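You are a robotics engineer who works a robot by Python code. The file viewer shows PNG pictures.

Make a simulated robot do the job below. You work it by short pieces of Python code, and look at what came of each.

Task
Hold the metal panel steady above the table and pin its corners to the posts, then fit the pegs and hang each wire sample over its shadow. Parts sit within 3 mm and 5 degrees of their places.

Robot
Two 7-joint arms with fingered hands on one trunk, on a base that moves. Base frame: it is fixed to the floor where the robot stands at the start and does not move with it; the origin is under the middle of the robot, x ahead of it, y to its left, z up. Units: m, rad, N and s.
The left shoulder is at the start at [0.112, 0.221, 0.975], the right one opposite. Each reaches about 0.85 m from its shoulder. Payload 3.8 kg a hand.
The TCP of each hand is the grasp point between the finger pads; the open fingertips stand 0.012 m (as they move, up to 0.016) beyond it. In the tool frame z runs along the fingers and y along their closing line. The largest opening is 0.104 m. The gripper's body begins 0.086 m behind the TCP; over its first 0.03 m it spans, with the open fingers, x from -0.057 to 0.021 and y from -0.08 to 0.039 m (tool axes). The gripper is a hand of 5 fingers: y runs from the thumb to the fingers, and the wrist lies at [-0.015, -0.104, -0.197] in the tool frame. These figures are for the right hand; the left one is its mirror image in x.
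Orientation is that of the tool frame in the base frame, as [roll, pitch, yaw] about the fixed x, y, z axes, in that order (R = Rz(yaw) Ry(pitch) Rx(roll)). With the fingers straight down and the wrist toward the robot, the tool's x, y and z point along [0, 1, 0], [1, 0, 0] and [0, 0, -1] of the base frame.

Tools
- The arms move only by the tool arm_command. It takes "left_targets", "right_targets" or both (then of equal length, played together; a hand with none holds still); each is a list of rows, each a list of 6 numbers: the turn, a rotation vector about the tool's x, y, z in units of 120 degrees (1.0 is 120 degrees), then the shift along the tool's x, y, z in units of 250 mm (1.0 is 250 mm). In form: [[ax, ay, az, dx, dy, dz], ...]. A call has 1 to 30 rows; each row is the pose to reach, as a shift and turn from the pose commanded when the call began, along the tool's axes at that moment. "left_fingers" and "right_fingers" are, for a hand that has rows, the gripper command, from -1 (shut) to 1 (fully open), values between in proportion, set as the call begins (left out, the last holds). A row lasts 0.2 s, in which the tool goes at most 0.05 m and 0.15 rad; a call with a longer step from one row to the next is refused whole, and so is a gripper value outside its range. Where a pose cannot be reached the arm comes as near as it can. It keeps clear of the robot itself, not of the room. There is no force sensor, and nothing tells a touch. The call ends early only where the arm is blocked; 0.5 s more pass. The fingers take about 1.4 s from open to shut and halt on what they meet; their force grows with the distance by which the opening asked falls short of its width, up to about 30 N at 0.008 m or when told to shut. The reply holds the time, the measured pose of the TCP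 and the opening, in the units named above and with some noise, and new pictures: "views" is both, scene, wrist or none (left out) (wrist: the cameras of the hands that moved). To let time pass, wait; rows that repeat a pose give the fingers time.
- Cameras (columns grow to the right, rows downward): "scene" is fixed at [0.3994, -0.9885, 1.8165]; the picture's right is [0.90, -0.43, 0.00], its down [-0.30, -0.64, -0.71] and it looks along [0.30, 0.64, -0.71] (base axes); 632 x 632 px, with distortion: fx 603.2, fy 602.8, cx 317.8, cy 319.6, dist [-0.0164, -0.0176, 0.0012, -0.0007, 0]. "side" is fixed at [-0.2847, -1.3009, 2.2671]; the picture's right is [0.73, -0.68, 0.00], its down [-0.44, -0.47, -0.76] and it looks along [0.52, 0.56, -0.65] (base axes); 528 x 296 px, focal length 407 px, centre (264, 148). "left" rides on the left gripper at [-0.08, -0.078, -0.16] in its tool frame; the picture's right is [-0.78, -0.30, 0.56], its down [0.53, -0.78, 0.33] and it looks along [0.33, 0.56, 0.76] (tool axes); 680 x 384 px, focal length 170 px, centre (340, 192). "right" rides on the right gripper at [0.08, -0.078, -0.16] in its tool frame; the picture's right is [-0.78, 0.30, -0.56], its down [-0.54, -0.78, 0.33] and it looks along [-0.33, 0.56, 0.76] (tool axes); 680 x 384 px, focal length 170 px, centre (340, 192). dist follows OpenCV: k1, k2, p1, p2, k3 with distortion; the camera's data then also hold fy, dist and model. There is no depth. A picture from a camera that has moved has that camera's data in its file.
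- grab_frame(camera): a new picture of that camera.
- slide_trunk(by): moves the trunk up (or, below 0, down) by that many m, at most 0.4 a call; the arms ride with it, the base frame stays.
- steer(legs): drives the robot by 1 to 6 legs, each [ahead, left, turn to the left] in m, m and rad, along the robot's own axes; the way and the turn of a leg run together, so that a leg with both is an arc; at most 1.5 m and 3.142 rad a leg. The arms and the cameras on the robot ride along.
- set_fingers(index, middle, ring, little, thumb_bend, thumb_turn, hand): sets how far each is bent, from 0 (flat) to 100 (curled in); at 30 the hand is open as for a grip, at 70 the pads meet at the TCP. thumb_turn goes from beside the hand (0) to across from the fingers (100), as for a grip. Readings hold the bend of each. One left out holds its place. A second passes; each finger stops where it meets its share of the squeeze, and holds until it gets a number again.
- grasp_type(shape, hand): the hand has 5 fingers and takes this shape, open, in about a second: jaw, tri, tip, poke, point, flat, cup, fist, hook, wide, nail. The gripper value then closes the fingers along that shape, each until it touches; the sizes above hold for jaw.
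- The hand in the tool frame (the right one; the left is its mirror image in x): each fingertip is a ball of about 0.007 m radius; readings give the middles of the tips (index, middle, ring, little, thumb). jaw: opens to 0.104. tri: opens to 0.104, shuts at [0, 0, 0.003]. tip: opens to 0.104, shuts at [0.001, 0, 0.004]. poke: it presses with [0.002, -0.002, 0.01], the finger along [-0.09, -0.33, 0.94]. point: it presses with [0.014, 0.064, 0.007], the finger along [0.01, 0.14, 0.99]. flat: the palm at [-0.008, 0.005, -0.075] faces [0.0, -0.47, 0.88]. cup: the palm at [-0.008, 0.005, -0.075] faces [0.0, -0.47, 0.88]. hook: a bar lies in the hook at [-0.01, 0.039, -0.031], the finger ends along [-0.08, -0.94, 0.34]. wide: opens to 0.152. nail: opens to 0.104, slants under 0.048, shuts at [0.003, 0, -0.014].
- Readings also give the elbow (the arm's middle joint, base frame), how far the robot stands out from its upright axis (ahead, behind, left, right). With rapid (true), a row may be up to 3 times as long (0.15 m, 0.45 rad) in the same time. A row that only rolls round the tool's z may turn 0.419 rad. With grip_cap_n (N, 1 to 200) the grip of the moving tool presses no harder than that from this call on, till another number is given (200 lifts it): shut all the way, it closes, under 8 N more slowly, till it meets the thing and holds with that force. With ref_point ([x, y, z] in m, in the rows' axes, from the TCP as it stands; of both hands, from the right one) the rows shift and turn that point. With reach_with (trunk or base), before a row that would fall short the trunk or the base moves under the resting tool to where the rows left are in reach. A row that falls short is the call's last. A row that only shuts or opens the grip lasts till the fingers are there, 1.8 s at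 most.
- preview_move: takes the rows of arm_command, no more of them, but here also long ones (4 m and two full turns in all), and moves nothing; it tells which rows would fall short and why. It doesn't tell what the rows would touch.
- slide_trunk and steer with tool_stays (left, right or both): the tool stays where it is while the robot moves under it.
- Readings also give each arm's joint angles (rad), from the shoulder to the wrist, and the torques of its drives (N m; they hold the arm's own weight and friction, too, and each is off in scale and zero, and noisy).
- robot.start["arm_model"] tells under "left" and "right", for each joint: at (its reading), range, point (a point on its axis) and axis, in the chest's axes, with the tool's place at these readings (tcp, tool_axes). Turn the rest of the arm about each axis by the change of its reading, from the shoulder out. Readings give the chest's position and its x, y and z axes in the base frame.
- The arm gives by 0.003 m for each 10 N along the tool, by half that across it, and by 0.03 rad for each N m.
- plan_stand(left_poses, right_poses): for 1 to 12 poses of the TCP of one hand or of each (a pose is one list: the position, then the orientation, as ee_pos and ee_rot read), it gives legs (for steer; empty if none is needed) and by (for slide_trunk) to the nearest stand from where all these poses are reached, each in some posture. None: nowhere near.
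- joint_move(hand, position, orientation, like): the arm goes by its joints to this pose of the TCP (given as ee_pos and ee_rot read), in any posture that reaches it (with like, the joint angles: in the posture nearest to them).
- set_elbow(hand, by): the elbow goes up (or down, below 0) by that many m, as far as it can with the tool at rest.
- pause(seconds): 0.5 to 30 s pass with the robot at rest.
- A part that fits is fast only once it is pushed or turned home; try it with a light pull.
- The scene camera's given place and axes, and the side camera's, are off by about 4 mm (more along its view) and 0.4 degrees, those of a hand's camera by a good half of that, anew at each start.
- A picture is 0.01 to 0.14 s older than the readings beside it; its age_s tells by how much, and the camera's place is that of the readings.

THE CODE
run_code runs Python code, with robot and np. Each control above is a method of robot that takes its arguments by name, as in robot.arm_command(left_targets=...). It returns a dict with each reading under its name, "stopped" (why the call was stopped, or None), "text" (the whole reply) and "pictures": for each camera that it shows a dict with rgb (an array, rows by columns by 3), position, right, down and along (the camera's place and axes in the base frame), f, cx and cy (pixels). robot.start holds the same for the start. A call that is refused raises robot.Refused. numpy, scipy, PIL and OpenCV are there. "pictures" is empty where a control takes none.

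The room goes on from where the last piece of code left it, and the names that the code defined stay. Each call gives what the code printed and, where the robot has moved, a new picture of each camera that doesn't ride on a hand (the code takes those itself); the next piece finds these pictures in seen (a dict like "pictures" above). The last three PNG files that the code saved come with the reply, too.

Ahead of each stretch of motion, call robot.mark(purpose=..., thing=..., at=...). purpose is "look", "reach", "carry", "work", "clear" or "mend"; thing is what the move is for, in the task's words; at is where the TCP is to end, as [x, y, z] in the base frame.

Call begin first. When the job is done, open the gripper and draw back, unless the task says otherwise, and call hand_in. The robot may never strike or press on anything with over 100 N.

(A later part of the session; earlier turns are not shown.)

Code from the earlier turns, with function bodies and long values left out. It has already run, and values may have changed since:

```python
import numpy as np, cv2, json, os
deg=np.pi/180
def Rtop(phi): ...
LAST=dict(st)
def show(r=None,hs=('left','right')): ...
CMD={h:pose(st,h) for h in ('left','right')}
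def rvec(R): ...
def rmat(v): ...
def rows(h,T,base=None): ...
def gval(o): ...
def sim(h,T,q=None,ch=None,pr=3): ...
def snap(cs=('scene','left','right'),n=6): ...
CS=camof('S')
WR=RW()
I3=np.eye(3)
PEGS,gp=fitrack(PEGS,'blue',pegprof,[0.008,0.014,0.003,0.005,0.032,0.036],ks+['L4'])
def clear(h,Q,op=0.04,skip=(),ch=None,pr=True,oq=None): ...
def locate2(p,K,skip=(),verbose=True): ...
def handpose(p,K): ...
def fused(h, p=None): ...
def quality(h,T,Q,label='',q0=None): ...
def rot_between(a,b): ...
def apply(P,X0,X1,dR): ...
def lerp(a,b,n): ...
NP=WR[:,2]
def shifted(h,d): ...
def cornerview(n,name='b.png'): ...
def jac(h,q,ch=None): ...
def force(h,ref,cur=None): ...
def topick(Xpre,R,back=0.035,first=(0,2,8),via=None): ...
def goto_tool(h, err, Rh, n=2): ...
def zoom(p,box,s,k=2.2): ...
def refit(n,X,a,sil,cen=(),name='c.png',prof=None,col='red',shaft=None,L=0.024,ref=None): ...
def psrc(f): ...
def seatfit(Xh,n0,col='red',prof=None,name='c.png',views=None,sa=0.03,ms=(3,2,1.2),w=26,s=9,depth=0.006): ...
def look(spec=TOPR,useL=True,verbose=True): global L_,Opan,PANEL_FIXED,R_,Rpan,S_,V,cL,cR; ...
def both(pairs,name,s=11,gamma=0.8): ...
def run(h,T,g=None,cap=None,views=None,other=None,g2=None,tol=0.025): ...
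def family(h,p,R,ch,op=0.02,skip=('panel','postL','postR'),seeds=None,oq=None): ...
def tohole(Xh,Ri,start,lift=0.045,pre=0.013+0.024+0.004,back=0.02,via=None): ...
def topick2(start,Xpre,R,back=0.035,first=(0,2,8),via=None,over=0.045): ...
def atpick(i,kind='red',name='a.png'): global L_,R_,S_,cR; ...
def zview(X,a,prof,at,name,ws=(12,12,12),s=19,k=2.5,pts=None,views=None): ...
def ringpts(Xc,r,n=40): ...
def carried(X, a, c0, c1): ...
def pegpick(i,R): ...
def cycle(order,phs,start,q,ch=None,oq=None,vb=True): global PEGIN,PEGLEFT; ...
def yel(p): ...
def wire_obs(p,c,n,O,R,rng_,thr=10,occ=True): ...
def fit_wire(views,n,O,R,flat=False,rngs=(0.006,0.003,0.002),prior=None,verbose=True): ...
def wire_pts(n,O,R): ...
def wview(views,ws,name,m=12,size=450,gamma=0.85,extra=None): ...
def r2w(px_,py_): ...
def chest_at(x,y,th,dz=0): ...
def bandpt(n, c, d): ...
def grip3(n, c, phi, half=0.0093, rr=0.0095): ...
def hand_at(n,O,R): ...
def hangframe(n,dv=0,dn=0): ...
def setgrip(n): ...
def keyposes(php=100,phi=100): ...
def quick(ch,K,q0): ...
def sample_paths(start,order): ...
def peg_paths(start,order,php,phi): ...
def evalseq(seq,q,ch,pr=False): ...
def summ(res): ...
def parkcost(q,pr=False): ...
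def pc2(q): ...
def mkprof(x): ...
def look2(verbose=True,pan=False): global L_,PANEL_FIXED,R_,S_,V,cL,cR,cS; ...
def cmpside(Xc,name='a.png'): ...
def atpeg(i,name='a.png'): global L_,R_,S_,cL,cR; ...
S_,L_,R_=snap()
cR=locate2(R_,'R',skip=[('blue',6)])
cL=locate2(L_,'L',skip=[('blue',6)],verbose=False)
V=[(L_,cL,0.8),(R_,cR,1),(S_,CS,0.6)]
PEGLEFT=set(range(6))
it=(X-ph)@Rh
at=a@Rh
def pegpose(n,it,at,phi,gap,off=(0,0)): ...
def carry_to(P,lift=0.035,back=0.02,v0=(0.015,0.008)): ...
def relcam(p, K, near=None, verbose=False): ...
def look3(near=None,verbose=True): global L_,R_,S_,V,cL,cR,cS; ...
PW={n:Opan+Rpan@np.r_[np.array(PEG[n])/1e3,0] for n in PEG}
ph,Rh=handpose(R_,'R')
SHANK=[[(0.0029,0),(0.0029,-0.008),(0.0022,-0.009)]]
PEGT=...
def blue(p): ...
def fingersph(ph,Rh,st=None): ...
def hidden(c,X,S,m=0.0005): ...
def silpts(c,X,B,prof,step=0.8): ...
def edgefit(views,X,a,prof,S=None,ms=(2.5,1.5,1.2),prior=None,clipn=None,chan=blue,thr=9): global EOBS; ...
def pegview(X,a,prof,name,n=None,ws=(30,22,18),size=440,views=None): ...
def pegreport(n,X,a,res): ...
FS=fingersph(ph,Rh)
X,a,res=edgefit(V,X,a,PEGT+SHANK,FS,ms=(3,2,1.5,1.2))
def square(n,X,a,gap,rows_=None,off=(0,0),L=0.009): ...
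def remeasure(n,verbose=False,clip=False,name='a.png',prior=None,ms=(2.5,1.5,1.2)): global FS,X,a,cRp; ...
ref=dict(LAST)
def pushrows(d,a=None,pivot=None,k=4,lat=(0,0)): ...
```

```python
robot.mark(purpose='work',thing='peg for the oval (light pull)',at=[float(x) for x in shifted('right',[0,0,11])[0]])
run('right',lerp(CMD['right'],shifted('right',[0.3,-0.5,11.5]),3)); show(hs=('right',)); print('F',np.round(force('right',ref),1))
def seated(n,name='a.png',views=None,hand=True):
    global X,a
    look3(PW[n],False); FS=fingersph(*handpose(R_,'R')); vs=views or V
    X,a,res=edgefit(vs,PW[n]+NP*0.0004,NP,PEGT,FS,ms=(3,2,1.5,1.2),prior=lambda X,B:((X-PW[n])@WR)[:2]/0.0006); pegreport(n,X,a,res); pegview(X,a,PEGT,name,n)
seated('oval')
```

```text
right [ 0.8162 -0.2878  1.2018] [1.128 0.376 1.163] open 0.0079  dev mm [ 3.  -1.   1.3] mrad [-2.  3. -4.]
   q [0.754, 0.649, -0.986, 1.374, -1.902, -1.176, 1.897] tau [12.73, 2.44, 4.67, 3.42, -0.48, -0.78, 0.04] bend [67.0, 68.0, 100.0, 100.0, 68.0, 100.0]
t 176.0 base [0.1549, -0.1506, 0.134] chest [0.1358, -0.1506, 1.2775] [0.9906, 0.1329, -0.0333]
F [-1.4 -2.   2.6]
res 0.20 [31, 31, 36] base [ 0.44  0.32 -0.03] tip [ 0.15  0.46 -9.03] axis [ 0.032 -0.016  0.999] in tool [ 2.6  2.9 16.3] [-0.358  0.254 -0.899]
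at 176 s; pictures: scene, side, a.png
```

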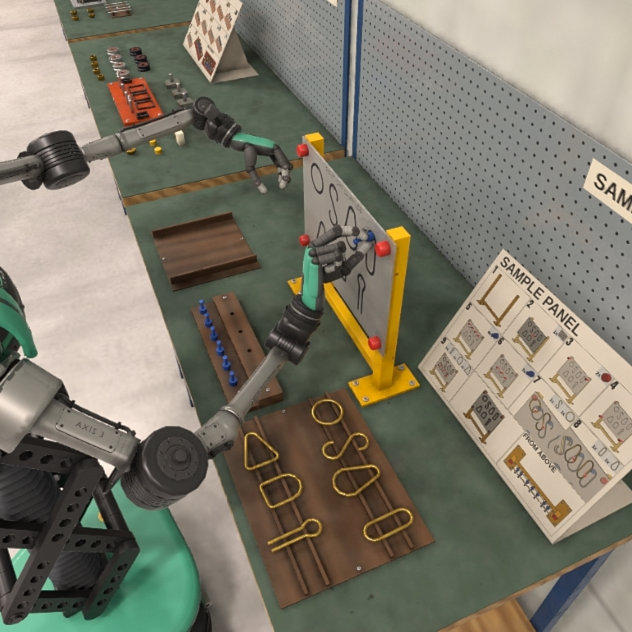

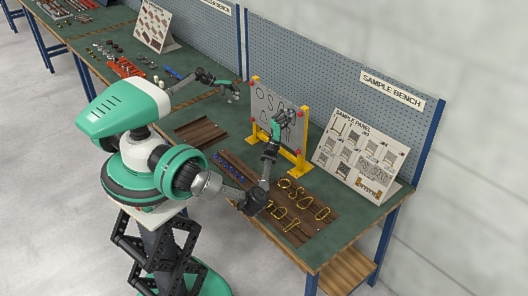

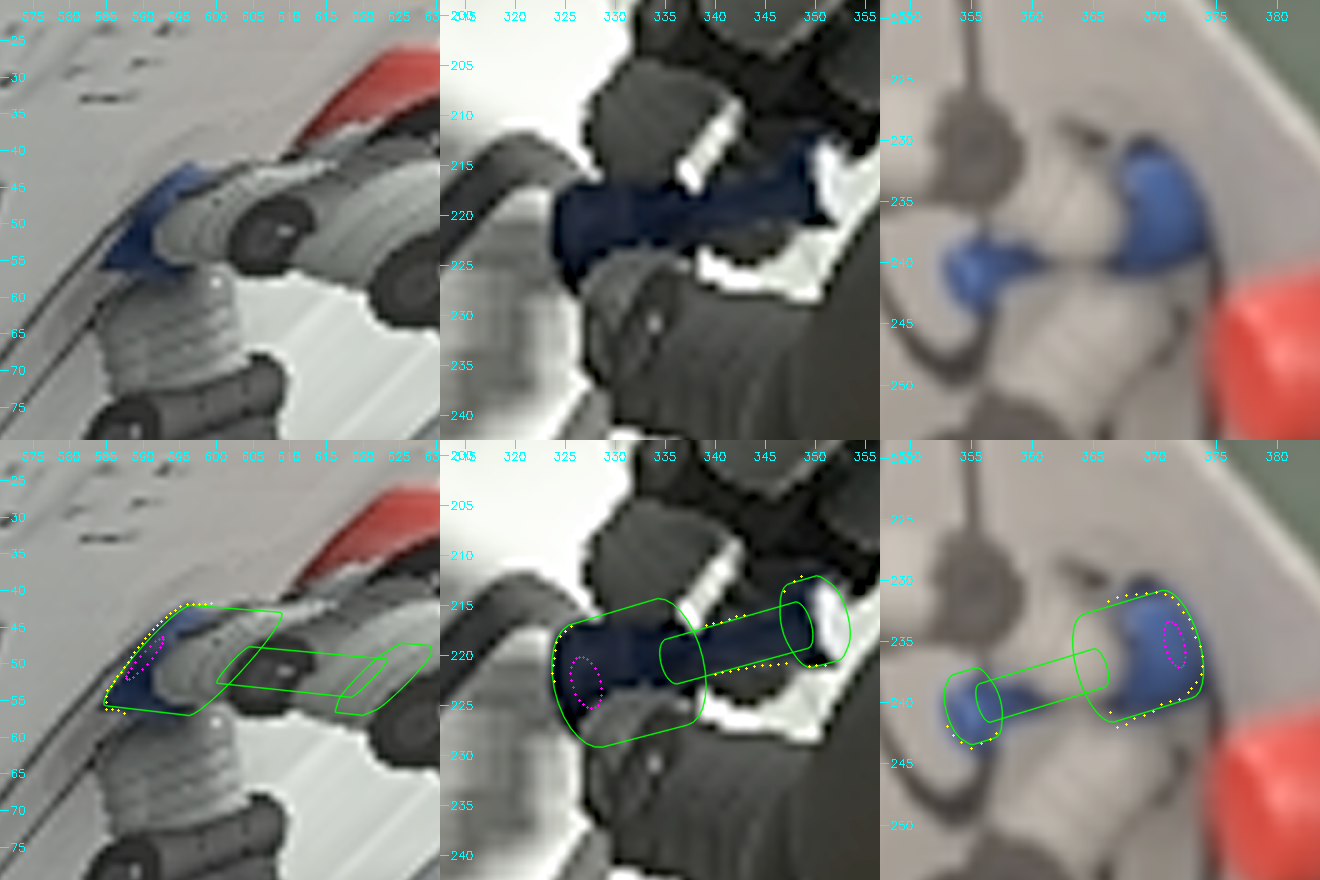

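```python
PEGIN=['oval']
AT=np.array([0.06,0.08,-1.]); AT/=np.linalg.norm(AT); IT=np.array([-0.5,0.7,12.6])/1e3
def pegpick2(i,php=112):
    R=Rtop(php*deg); R=rot_between(R@AT,np.array([0,0,1.]))@R; return PEGS[i]-R@IT,R
def to_peg(i,name,off=(0,0,0),first=(-2,0,10,24),op=0.03,php=112):
    pk,R=pegpick2(i,php); pk=pk+np.array(off)/1e3
    T=topick2(CMD['right'],pk+[0,0,0.016],R,first=first,back=0.022,over=0.03); Q=sim('right',T,pr=0); quality('right',T,Q); c=clear('right',Q[4:],op,('peg%d'%i,))
    r=robot.preview_move(right_targets=rows('right',T)); assert r['text'].startswith('every row'),r['text']; assert c>0.002
    robot.mark(purpose='reach',thing='peg for the '+name,at=[float(x) for x in pk])
    run('right',T,g=gval(op)); show(hs=('right',)); print(LAST['right_fingertips'][0],LAST['right_fingertips'][4])
def check_peg(n,name='b.png'):
    cl=relcam(L_,'L',PW[n]); cs=relcam(S_,'S',PW[n]); vs=[(L_,cl,1),(S_,cs,0.8)]
    X,a,res=edgefit(vs,PW[n]+NP*0.0003,NP,PEGT,None,ms=(2,1.5,1.2),prior=lambda X,B:((X-PW[n])@WR)[:2]/0.0006); print(n,'res %.2f'%res,'base',np.round((X-PW[n])@WR*1e3,2),'axis',np.round(a@WR,3))
    if name: pegview(X,a,PEGT,name,n,ws=(32,18),views=vs,size=380)
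    return X,a
to_peg(5,'pear'); e1,e2,Rh=atpeg(5); check_peg('oval');
```

```text
n 23 end [ 0.35  0.91 -0.85  2.19  0.3  -1.08  0.92] margin 0.17 maxdq 0.17 travel 5.9 min|j6| 1.02 err 0.0000 elbow [ 0.31 -0.57  1.1 ]
clear mm: rack 6@18, Poval 10@0, rack2 16@18, peg4 18@18, panel 30@0, table 30@18
right [ 0.577  -0.2174  0.9026] [ 3.066 -0.057  1.919] open 0.0315  dev mm [-0.1 -1.1 -0.2] mrad [-4.  3.  0.]
   q [0.374, 0.916, -0.881, 2.192, 0.305, -1.087, 0.935] tau [8.16, 3.68, 5.29, 4.16, -0.64, 0.5, -0.02] bend [59.0, 58.0, 95.0, 96.0, 57.0, 100.0]
t 180.9 base [0.1546, -0.1506, 0.134] chest [0.1353, -0.1531, 1.2786] [0.9906, 0.1327, -0.0322]
[0.0091, 0.0219, 0.004] [0.0005, -0.0228, 0.0027]
locate R 3 6 0 d [ 0.3  0.4  3.   0.3  1.5 -2.1] res 0.27
peg in tool (cam) [-1.3  1.5 28.7]  (fused) [-0.8 -0.1 28.7] tilt [ 0.059  0.075 -0.995]
oval res 0.13 base [-0.01 -0.    0.23] axis [ 0.045 -0.029  0.999]
at 181 s; pictures: scene, side, a.png, b.png
```

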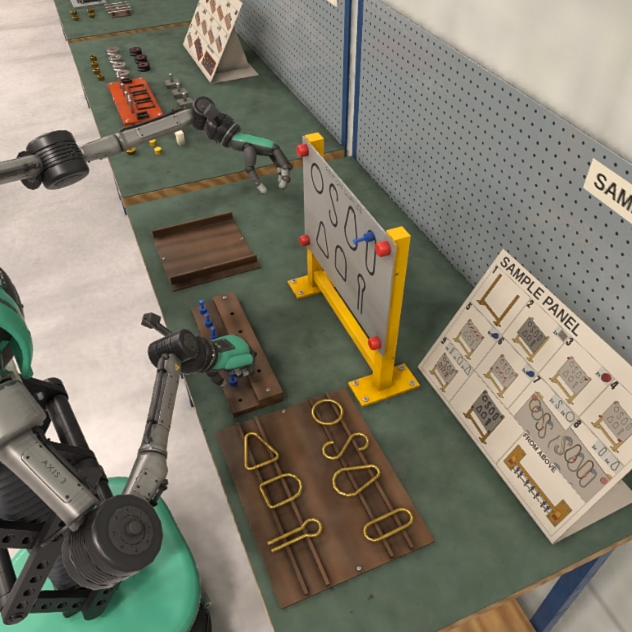

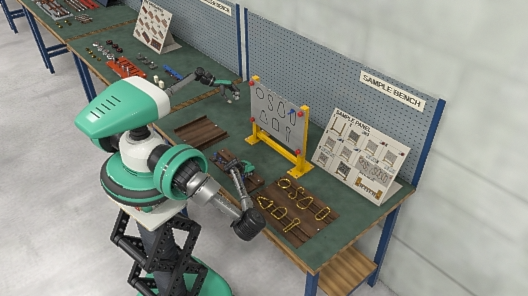

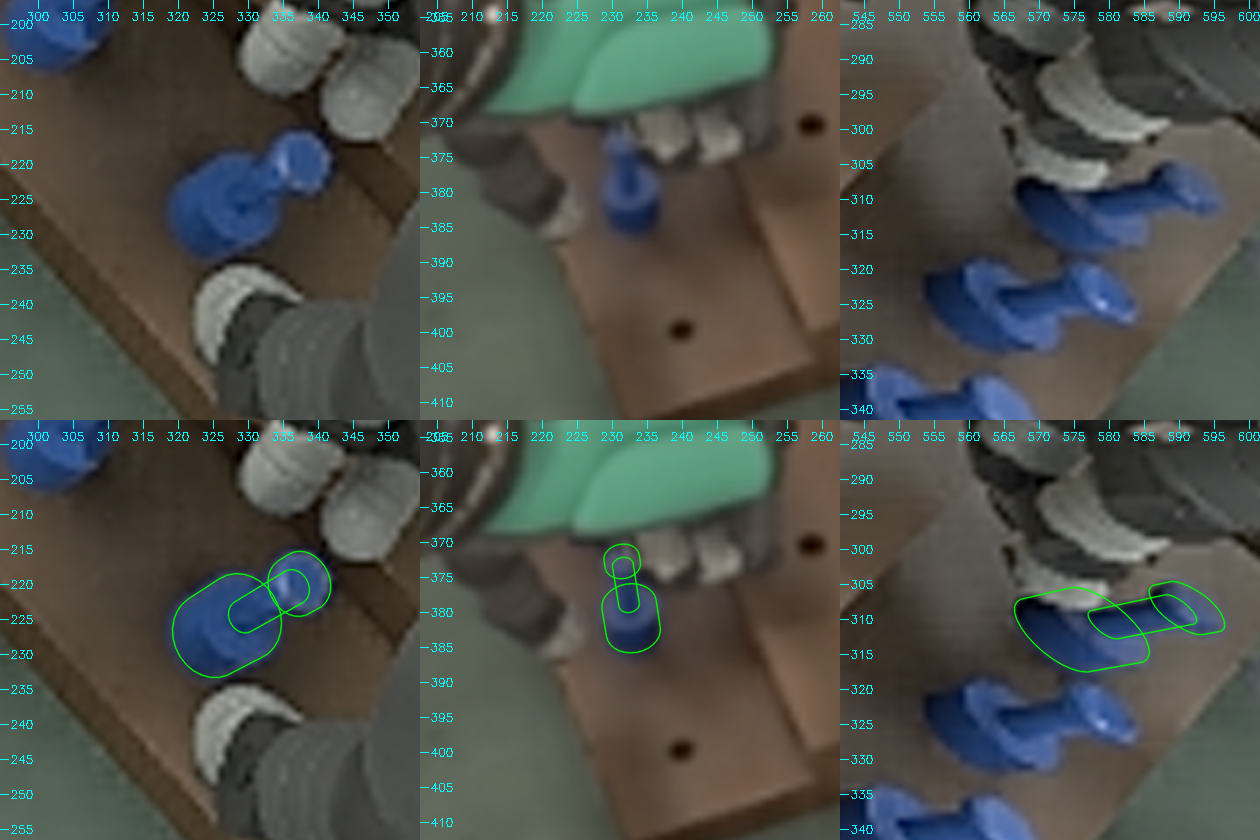

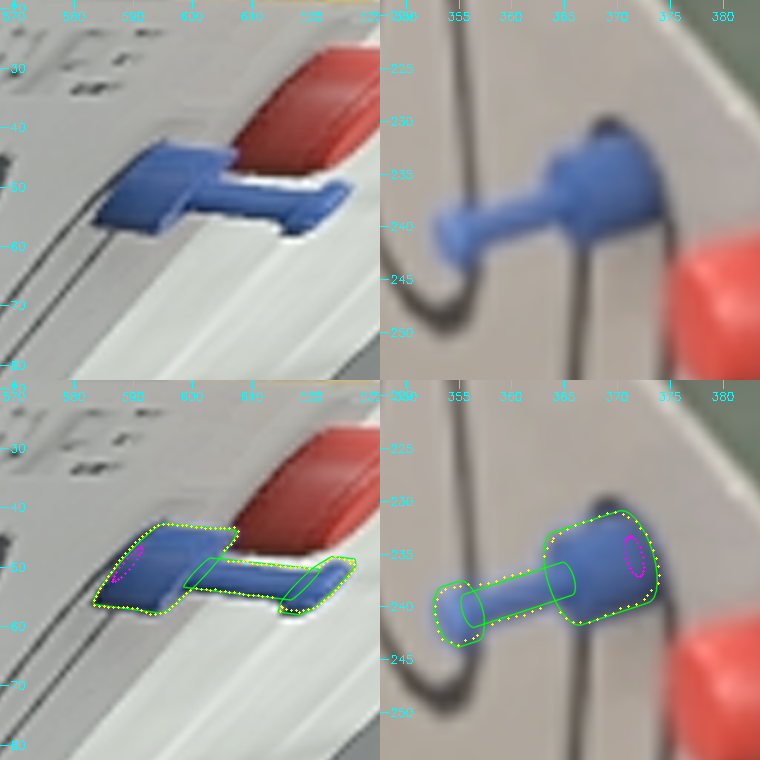

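```python
def grip_peg(i,e1,e2,Rh,g=0.005):
    global X,a,it,at,V,ph
    err=(e1*0.75+e2*0.25)-IT; print('move',np.round(err*1e3,1))
    p,R=CMD['right']; w=Rh@err; lat=np.array([w[0],w[1],0]); ver=np.array([0,0,w[2]])
    run('right',[(p+lat*s+ver*t,R) for s,t in ((0.6,0.15),(1,0.5),(1,0.85),(1,1))],g=gval(0.02)); run('right',[CMD['right']],g=gval(g)); show(hs=('right',)); print([LAST['right_fingertips'][k] for k in (0,1,4)])
    global S_,L_,R_,cR,cL
    S_,L_,R_=snap(); cR=locate2(R_,'R',skip=[('blue',i)],verbose=False); cL=locate2(L_,'L',skip=[('blue',i)],verbose=False); V=[(L_,cL,0.5),(R_,cR,1),(S_,CS,0.5)]; ph,Rh=handpose(R_,'R')
    X,a,res=edgefit(V,PEGS[i],np.array([0,0,1.]),PEGT,fingersph(ph,Rh),ms=(3,2,1.5,1.2),prior=lambda X,B:(X-PEGS[i])/[0.0007,0.0007,0.0002]); it=(X-ph)@Rh; at=a@Rh
    tips=ph+np.array(LAST['right_fingertips'])[[0,1,4]]@Rh.T; hh=(tips-X)@a
    print('res %.2f'%res,'shift',np.round((X-PEGS[i])*1e3,1),'lean',np.round(a,3),'in tool',np.round(it*1e3,1),np.round(at,3),'heights',np.round(hh*1e3,1),'radial',np.round(np.linalg.norm(tips-X-hh[:,None]*a,axis=1)*1e3,1)); pegview(X,a,PEGT,'a.png')
grip_peg(5,e1,e2,Rh)
```

```text
move [-0.7  0.4 16.1]
right [ 0.5772 -0.216   0.8873] [ 3.066 -0.056  1.916] open 0.0093  dev mm [-1.3 -0.4  0.5] mrad [-5.  3. -3.]
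   q [0.353, 0.899, -0.894, 2.154, 0.271, -1.051, 0.939] tau [8.62, 4.33, 5.23, 3.84, -0.36, 0.44, -0.1] bend [66.0, 69.0, 98.0, 99.0, 67.0, 100.0]
t 183.3 base [0.1546, -0.1506, 0.134] chest [0.1358, -0.1521, 1.2786] [0.9906, 0.1326, -0.032]
[[0.01, 0.0124, 0.0036], [-0.0084, 0.0101, 0.0031], [0.0004, -0.0104, 0.0018]]
res 0.15 shift [-0.  1. -0.] lean [0.065 0.015 0.998] in tool [ 0.4  1.9 12.4] [ 0.05   0.143 -0.988] heights [10.7  9.9  8.7] radial [12.8 11.5 13.7]
at 183 s; pictures: scene, side, a.png
```

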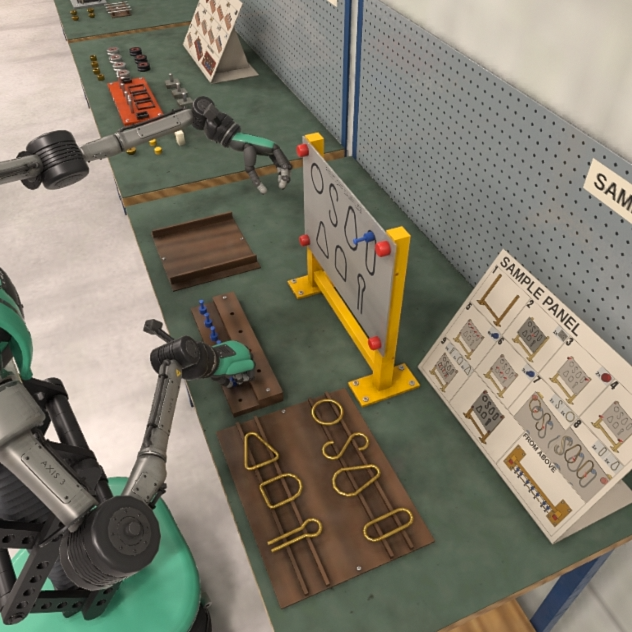

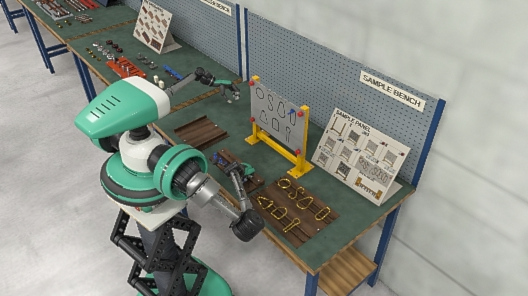

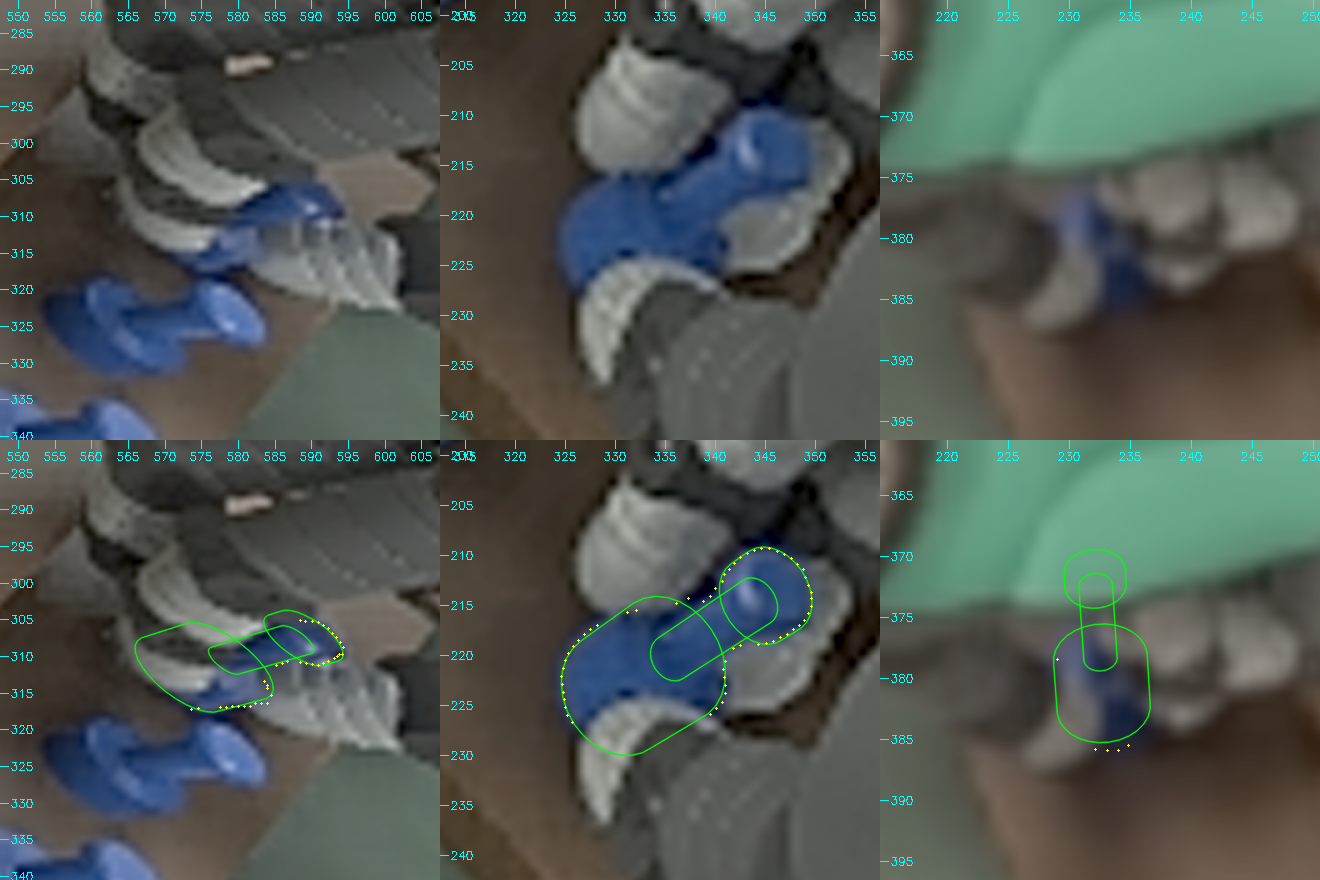

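```python
HOFF=np.array([2.0,-3.2,-1.0])  # where the hand really ends, less its command (u,v,n mm)
def to_hole(i,n,phi=115,gap=0.0155):
    global X,a,PEGLEFT,HOFF,FS
    PEGLEFT=PEGLEFT-{i}; P=pegpose(n,it,at,phi,gap-HOFF[2]/1e3,off=-HOFF[:2]); T=carry_to(P,v0=(0.012,0.008)); Q=sim('right',T,pr=0); quality('right',T,Q); c=clear('right',Q[2:],0.01); assert c>0.005
    r=robot.preview_move(right_targets=rows('right',T)); assert r['text'].startswith('every row'),r['text']
    robot.mark(purpose='carry',thing='peg for the '+NAME[n],at=[float(x) for x in P[0]])
    run('right',T); show(hs=('right',)); look3(PW[n],False); ph,Rh=handpose(R_,'R'); HOFF=(ph-CMD['right'][0])@WR*1e3; print('hand offset',np.round(HOFF,1)); FS=fingersph(ph,Rh)
    X,a,res=edgefit(V,ph+Rh@it,Rh@at,PEGT+SHANK,FS,ms=(4,3,2,1.5,1.2)); pegreport(n,X,a,res); pegview(X,a,PEGT+SHANK,'a.png',n)
NAME={'ring':'ring','S':'S hook','pear':'pear link','oval':'oval link','tri':'triangle','D':'D ring','cotter':'cotter pin'}
to_hole(5,'pear')
```

```text
n 18 end [ 0.63  0.64 -0.8   1.65 -1.79 -0.69  1.91] margin 0.23 maxdq 0.25 travel 5.4 min|j6| 0.64 err 0.0000 elbow [ 0.38 -0.5   1.09]
clear mm: panel 16@15, rack 17@0, peg4 19@0, rack2 27@0, Poval 33@15, table 41@0
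right [ 0.8076 -0.2095  1.2053] [1.457 0.438 1.586] open 0.0101  dev mm [ 0.1  0.4 -1.5] mrad [ 1.  6. -2.]
   q [0.646, 0.651, -0.817, 1.655, -1.759, -0.698, 1.887] tau [14.1, 2.64, 6.21, 4.06, -0.42, -0.87, -0.01] bend [67.0, 69.0, 100.0, 100.0, 67.0, 100.0]
t 187.4 base [0.1546, -0.1506, 0.134] chest [0.1345, -0.151, 1.2788] [0.9906, 0.1327, -0.032]
hand offset [ 0.8 -3.8 -0.1]
res 0.16 [97, 57, 36] base [-1.36  0.62 15.28] tip [-1.87  0.81  6.29] axis [ 0.056 -0.021  0.998] in tool [ 0.   3.  13.7] [ 0.006  0.097 -0.995]
at 187 s; pictures: scene, side, a.png
```

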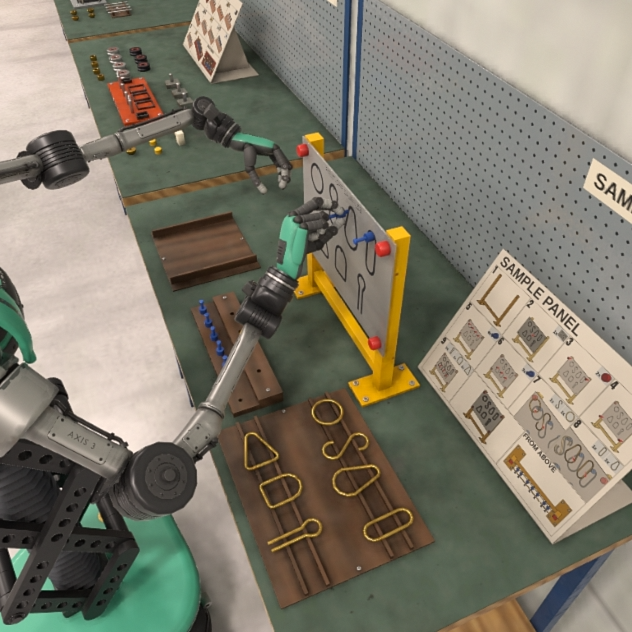

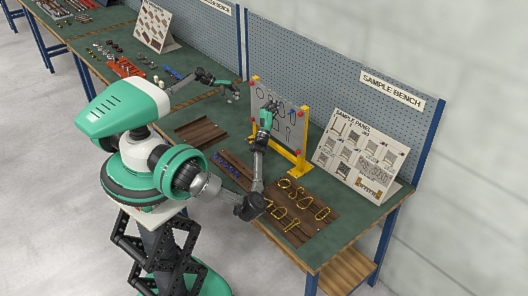

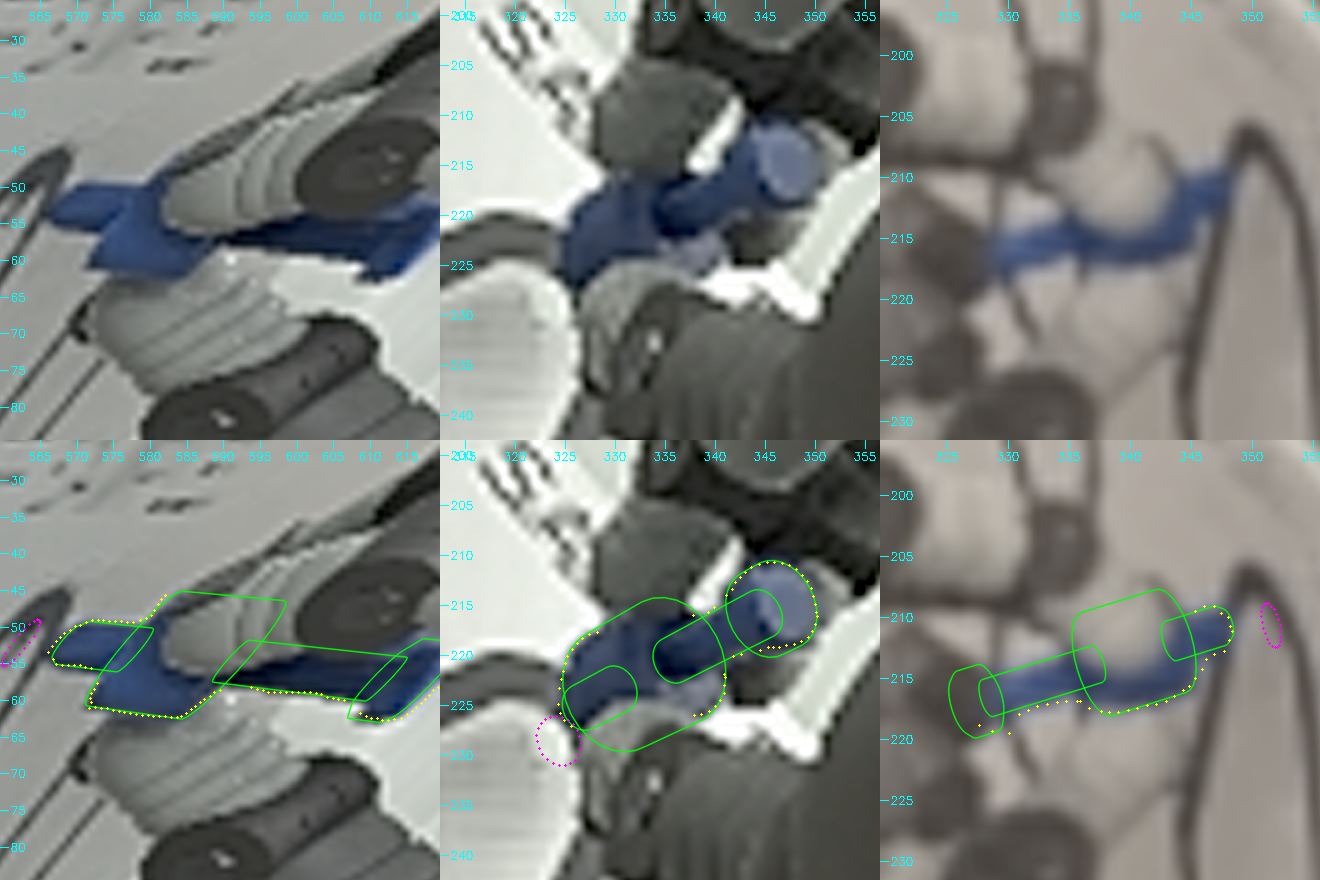

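```python
run('right',square('pear',X,a,0.002,rows_=3)); show(hs=('right',)); remeasure('pear')
```

```text
right [ 0.8095 -0.2093  1.2053] [1.476 0.442 1.543] open 0.01  dev mm [-2.   1.4 -1.2] mrad [-3.  2.  3.]
   q [0.63, 0.618, -0.787, 1.658, -1.703, -0.688, 1.78] tau [13.31, 2.41, 6.48, 4.63, -0.31, -0.73, -0.06] bend [67.0, 69.0, 100.0, 100.0, 67.0, 100.0]
t 188.2 base [0.1546, -0.1506, 0.134] chest [0.1346, -0.1509, 1.2788] [0.9906, 0.1327, -0.0321]
res 0.19 [95, 56, 40] base [ 0.44  0.51 10.86] tip [0.3  0.57 1.87] axis [ 0.015 -0.007  1.   ] in tool [ 0.2  3.  13.7] [-0.002  0.09  -0.996]
at 188 s; pictures: scene, side, a.png
```

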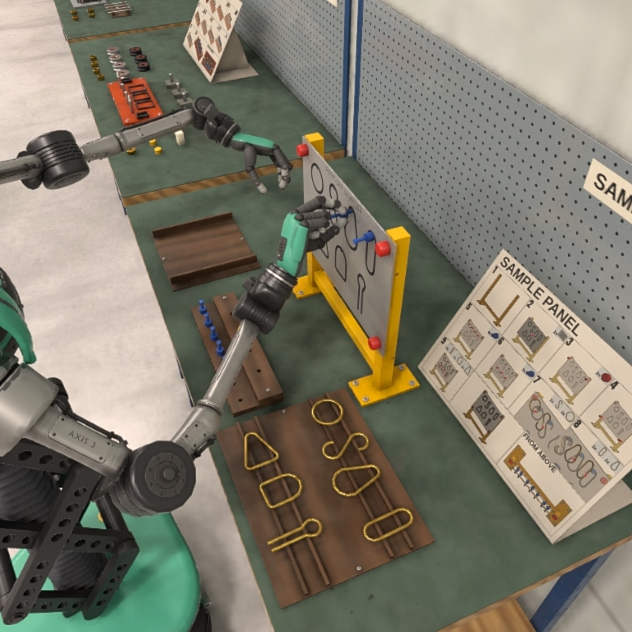

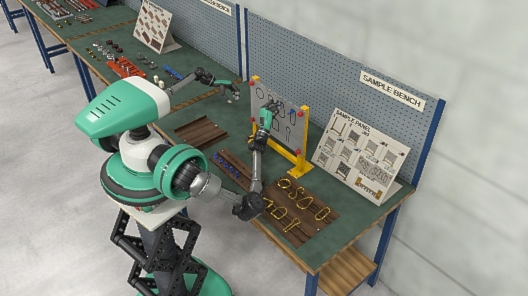

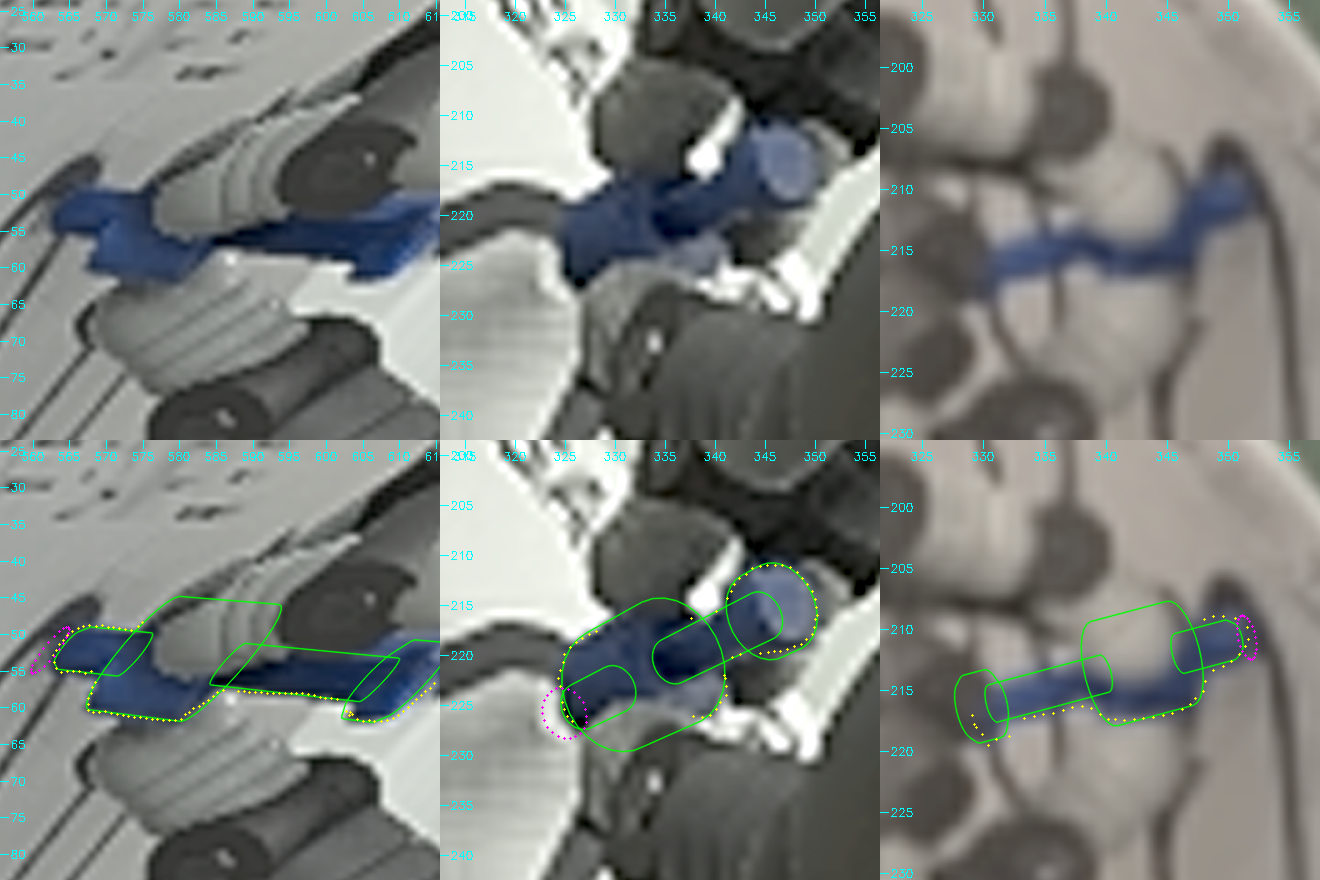

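```python
def insert(n,pull=True,extra=0.0):
    global ref
    tip=(X-a*0.009-PW[n])@WR*1e3; ref=dict(LAST); assert np.hypot(*tip[:2])<1.0 and tip[2]<3.5,tip
    robot.mark(purpose='work',thing='peg for the '+NAME[n],at=[float(x) for x in shifted('right',[0,0,-tip[2]-9])[0]])
    l=-tip[:2]; run('right',[shifted('right',[l[0],l[1],-0.6]),shifted('right',[l[0],l[1],-tip[2]-2]),shifted('right',[l[0],l[1],-tip[2]-5.5])]); print('F',np.round(force('right',ref),1),end=' '); remeasure(n,clip=True,name='a.png')
    b=(X-PW[n])@WR*1e3
    if b[2]>7.6: print('not in'); return False
    run('right',pushrows(b[2]+4.8+extra,None,None,4)); F=force('right',ref); print('F',np.round(F,1),end=' '); remeasure(n,clip=True,name='b.png'); b=(X-PW[n])@WR*1e3
    if b[2]>0.7 or not pull: print('gap',b[2]); return False
    return pulltest(n)
def pulltest(n):
    d=(fused('right')[0]-CMD['right'][0])@NP*1e3-(fused_dev(ref)); robot.mark(purpose='work',thing='peg for the %s (light pull)'%NAME[n],at=[float(x) for x in shifted('right',[0,0,d+4])[0]])
    run('right',lerp(CMD['right'],shifted('right',[0,0,d+4.5]),3)); print('back %.1f F'%(d+4.5),np.round(force('right',ref),1),end=' '); seated(n,'c.png'); return True
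def fused_dev(r): return 0.0
insert('pear')
```

```text
F [-0.2  0.  -4.7] res 0.18 [73, 52, 26] base [-0.19  0.06  7.19] tip [-0.65  0.07 -1.8 ] axis [ 0.051 -0.002  0.999] in tool [ 0.8  3.5 12.7] [-0.036  0.081 -0.996]
F [ -2.7   2.9 -16.4] res 0.15 [49, 45, 16] base [-0.22 -0.09  0.64] tip [-0.22 -0.41 -8.36] axis [0.001 0.035 0.999] in tool [ 0.2  2.9 11.5] [-0.005  0.136 -0.991]
back 12.3 F [-1.2 -0.6  1.8] res 0.20 [66, 49, 22] base [-0.64  0.1   0.37] tip [-0.79 -0.16 -8.63] axis [0.017 0.028 0.999] in tool [ 1.1  4.  13.2] [-0.021  0.119 -0.993]
at 192 s; pictures: scene, side, a.png, b.png, c.png
```

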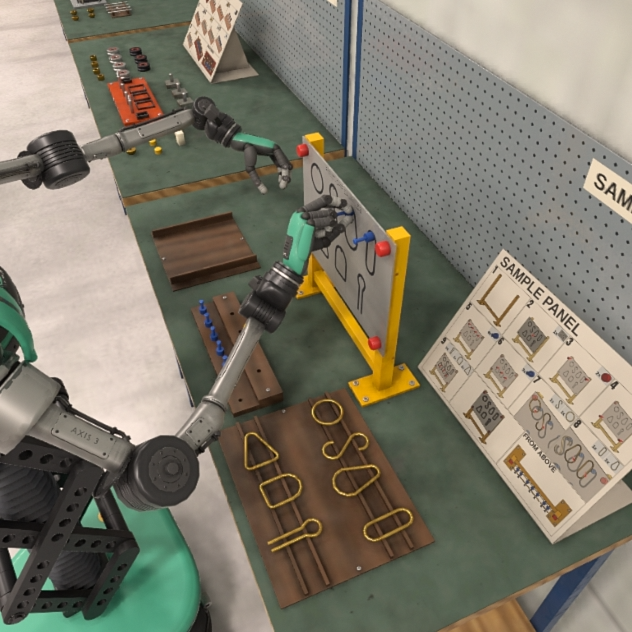

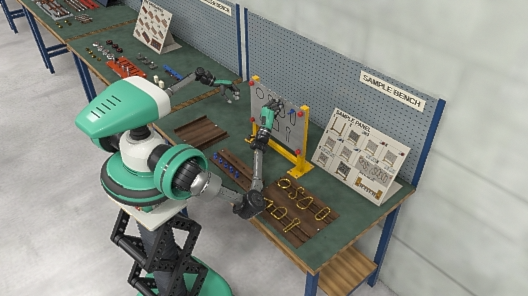

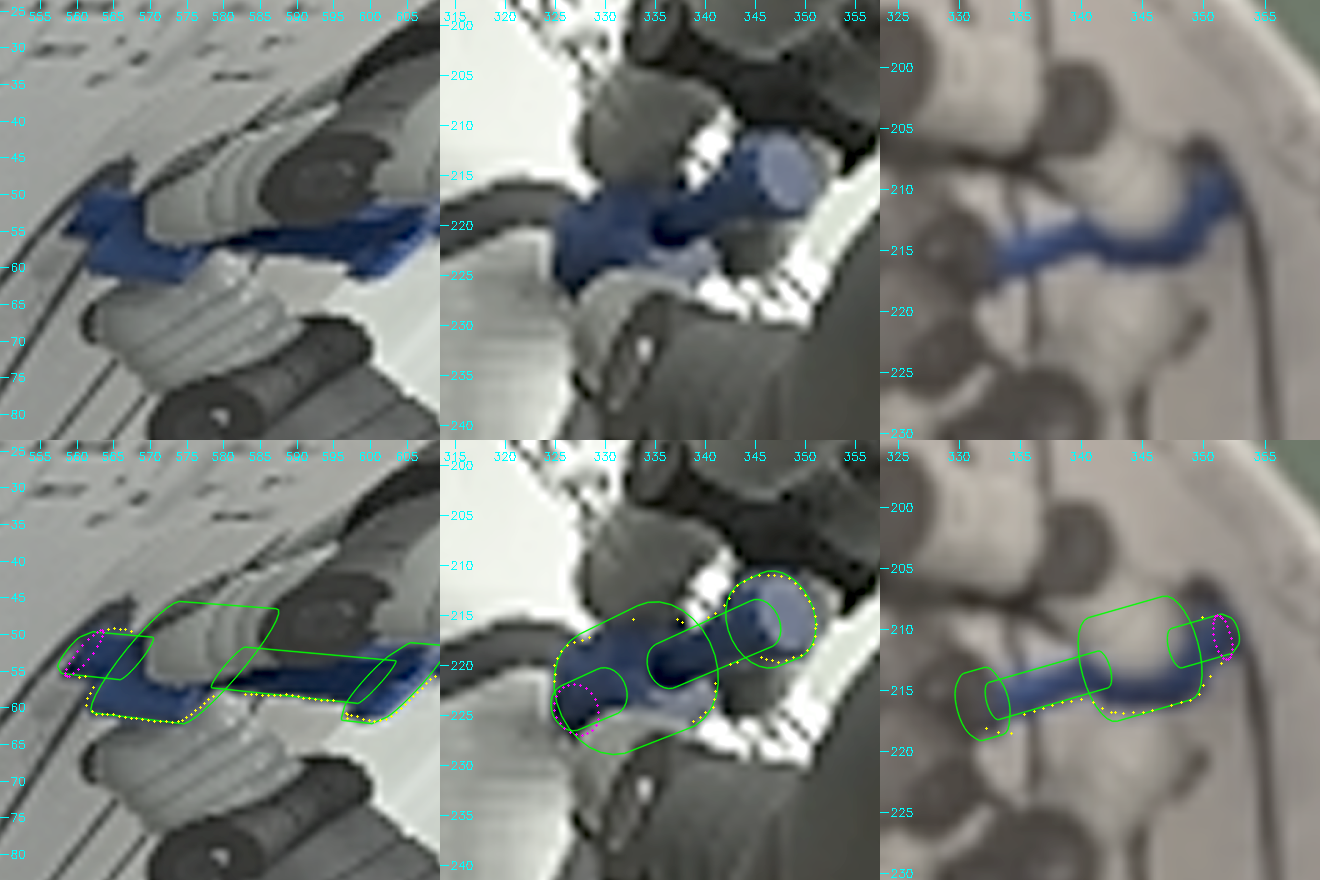

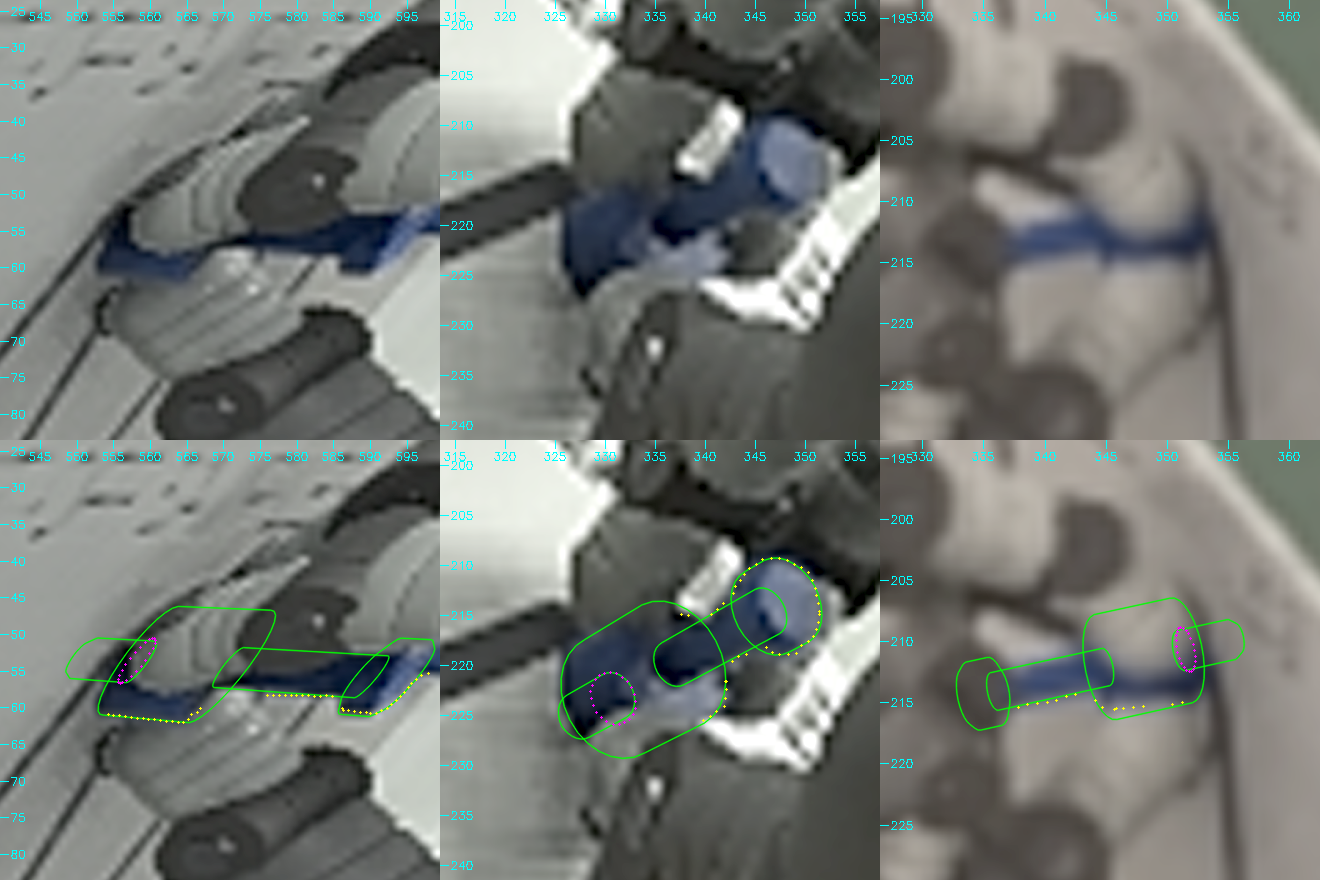

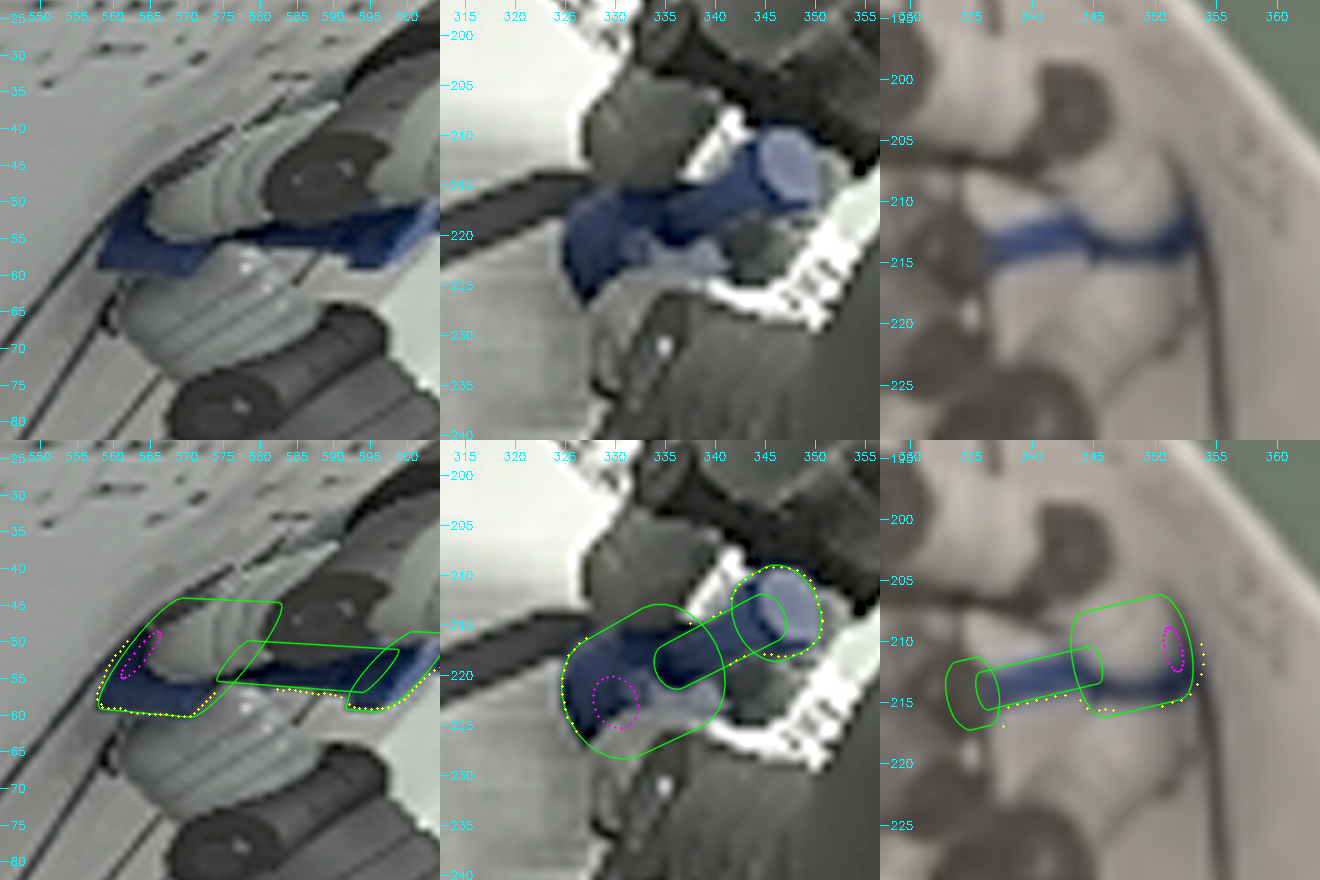

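```python
PEGIN=['oval','pear']
to_peg(4,'S hook',op=0.026); e1,e2,Rh=atpeg(4); check_peg('oval',None); check_peg('pear');
```

```text
n 21 end [ 0.26  0.64 -0.75  2.13  0.19 -1.21  0.77] margin 0.24 maxdq 0.23 travel 5.4 min|j6| 0.66 err 0.0000 elbow [ 0.3  -0.51  1.04]
clear mm: rack 6@16, Ppear 7@0, rack2 16@16, peg3 18@16, table 30@16, panel 32@0
right [ 0.578  -0.1717  0.9037] [ 3.067 -0.058  1.919] open 0.0262  dev mm [-0.9 -0.4  0.9] mrad [-3.  4.  0.]
   q [0.286, 0.66, -0.782, 2.129, 0.202, -1.21, 0.798] tau [8.3, 1.88, 4.55, 5.13, -0.59, 0.65, -0.02] bend [60.0, 60.0, 95.0, 96.0, 60.0, 100.0]
t 196.1 base [0.1546, -0.1506, 0.134] chest [0.135, -0.1524, 1.2792] [0.9906, 0.1327, -0.0321]
[0.0088, 0.0203, 0.0044] [0.0005, -0.0211, 0.0028]
locate R 3 4 0 d [ 0.4 -0.   0.6 -0.5  1.8 -1.2] res 0.23
peg in tool (cam) [-1.6  1.1 28. ]  (fused) [-1.4  0.1 28.6] tilt [ 0.058  0.074 -0.996]
oval res 0.16 base [ 0.06 -0.02  0.32] axis [ 0.041 -0.021  0.999]
pear res 0.12 base [-0.58  0.26  0.21] axis [0.008 0.036 0.999]
at 196 s; pictures: scene, side, a.png, b.png
```

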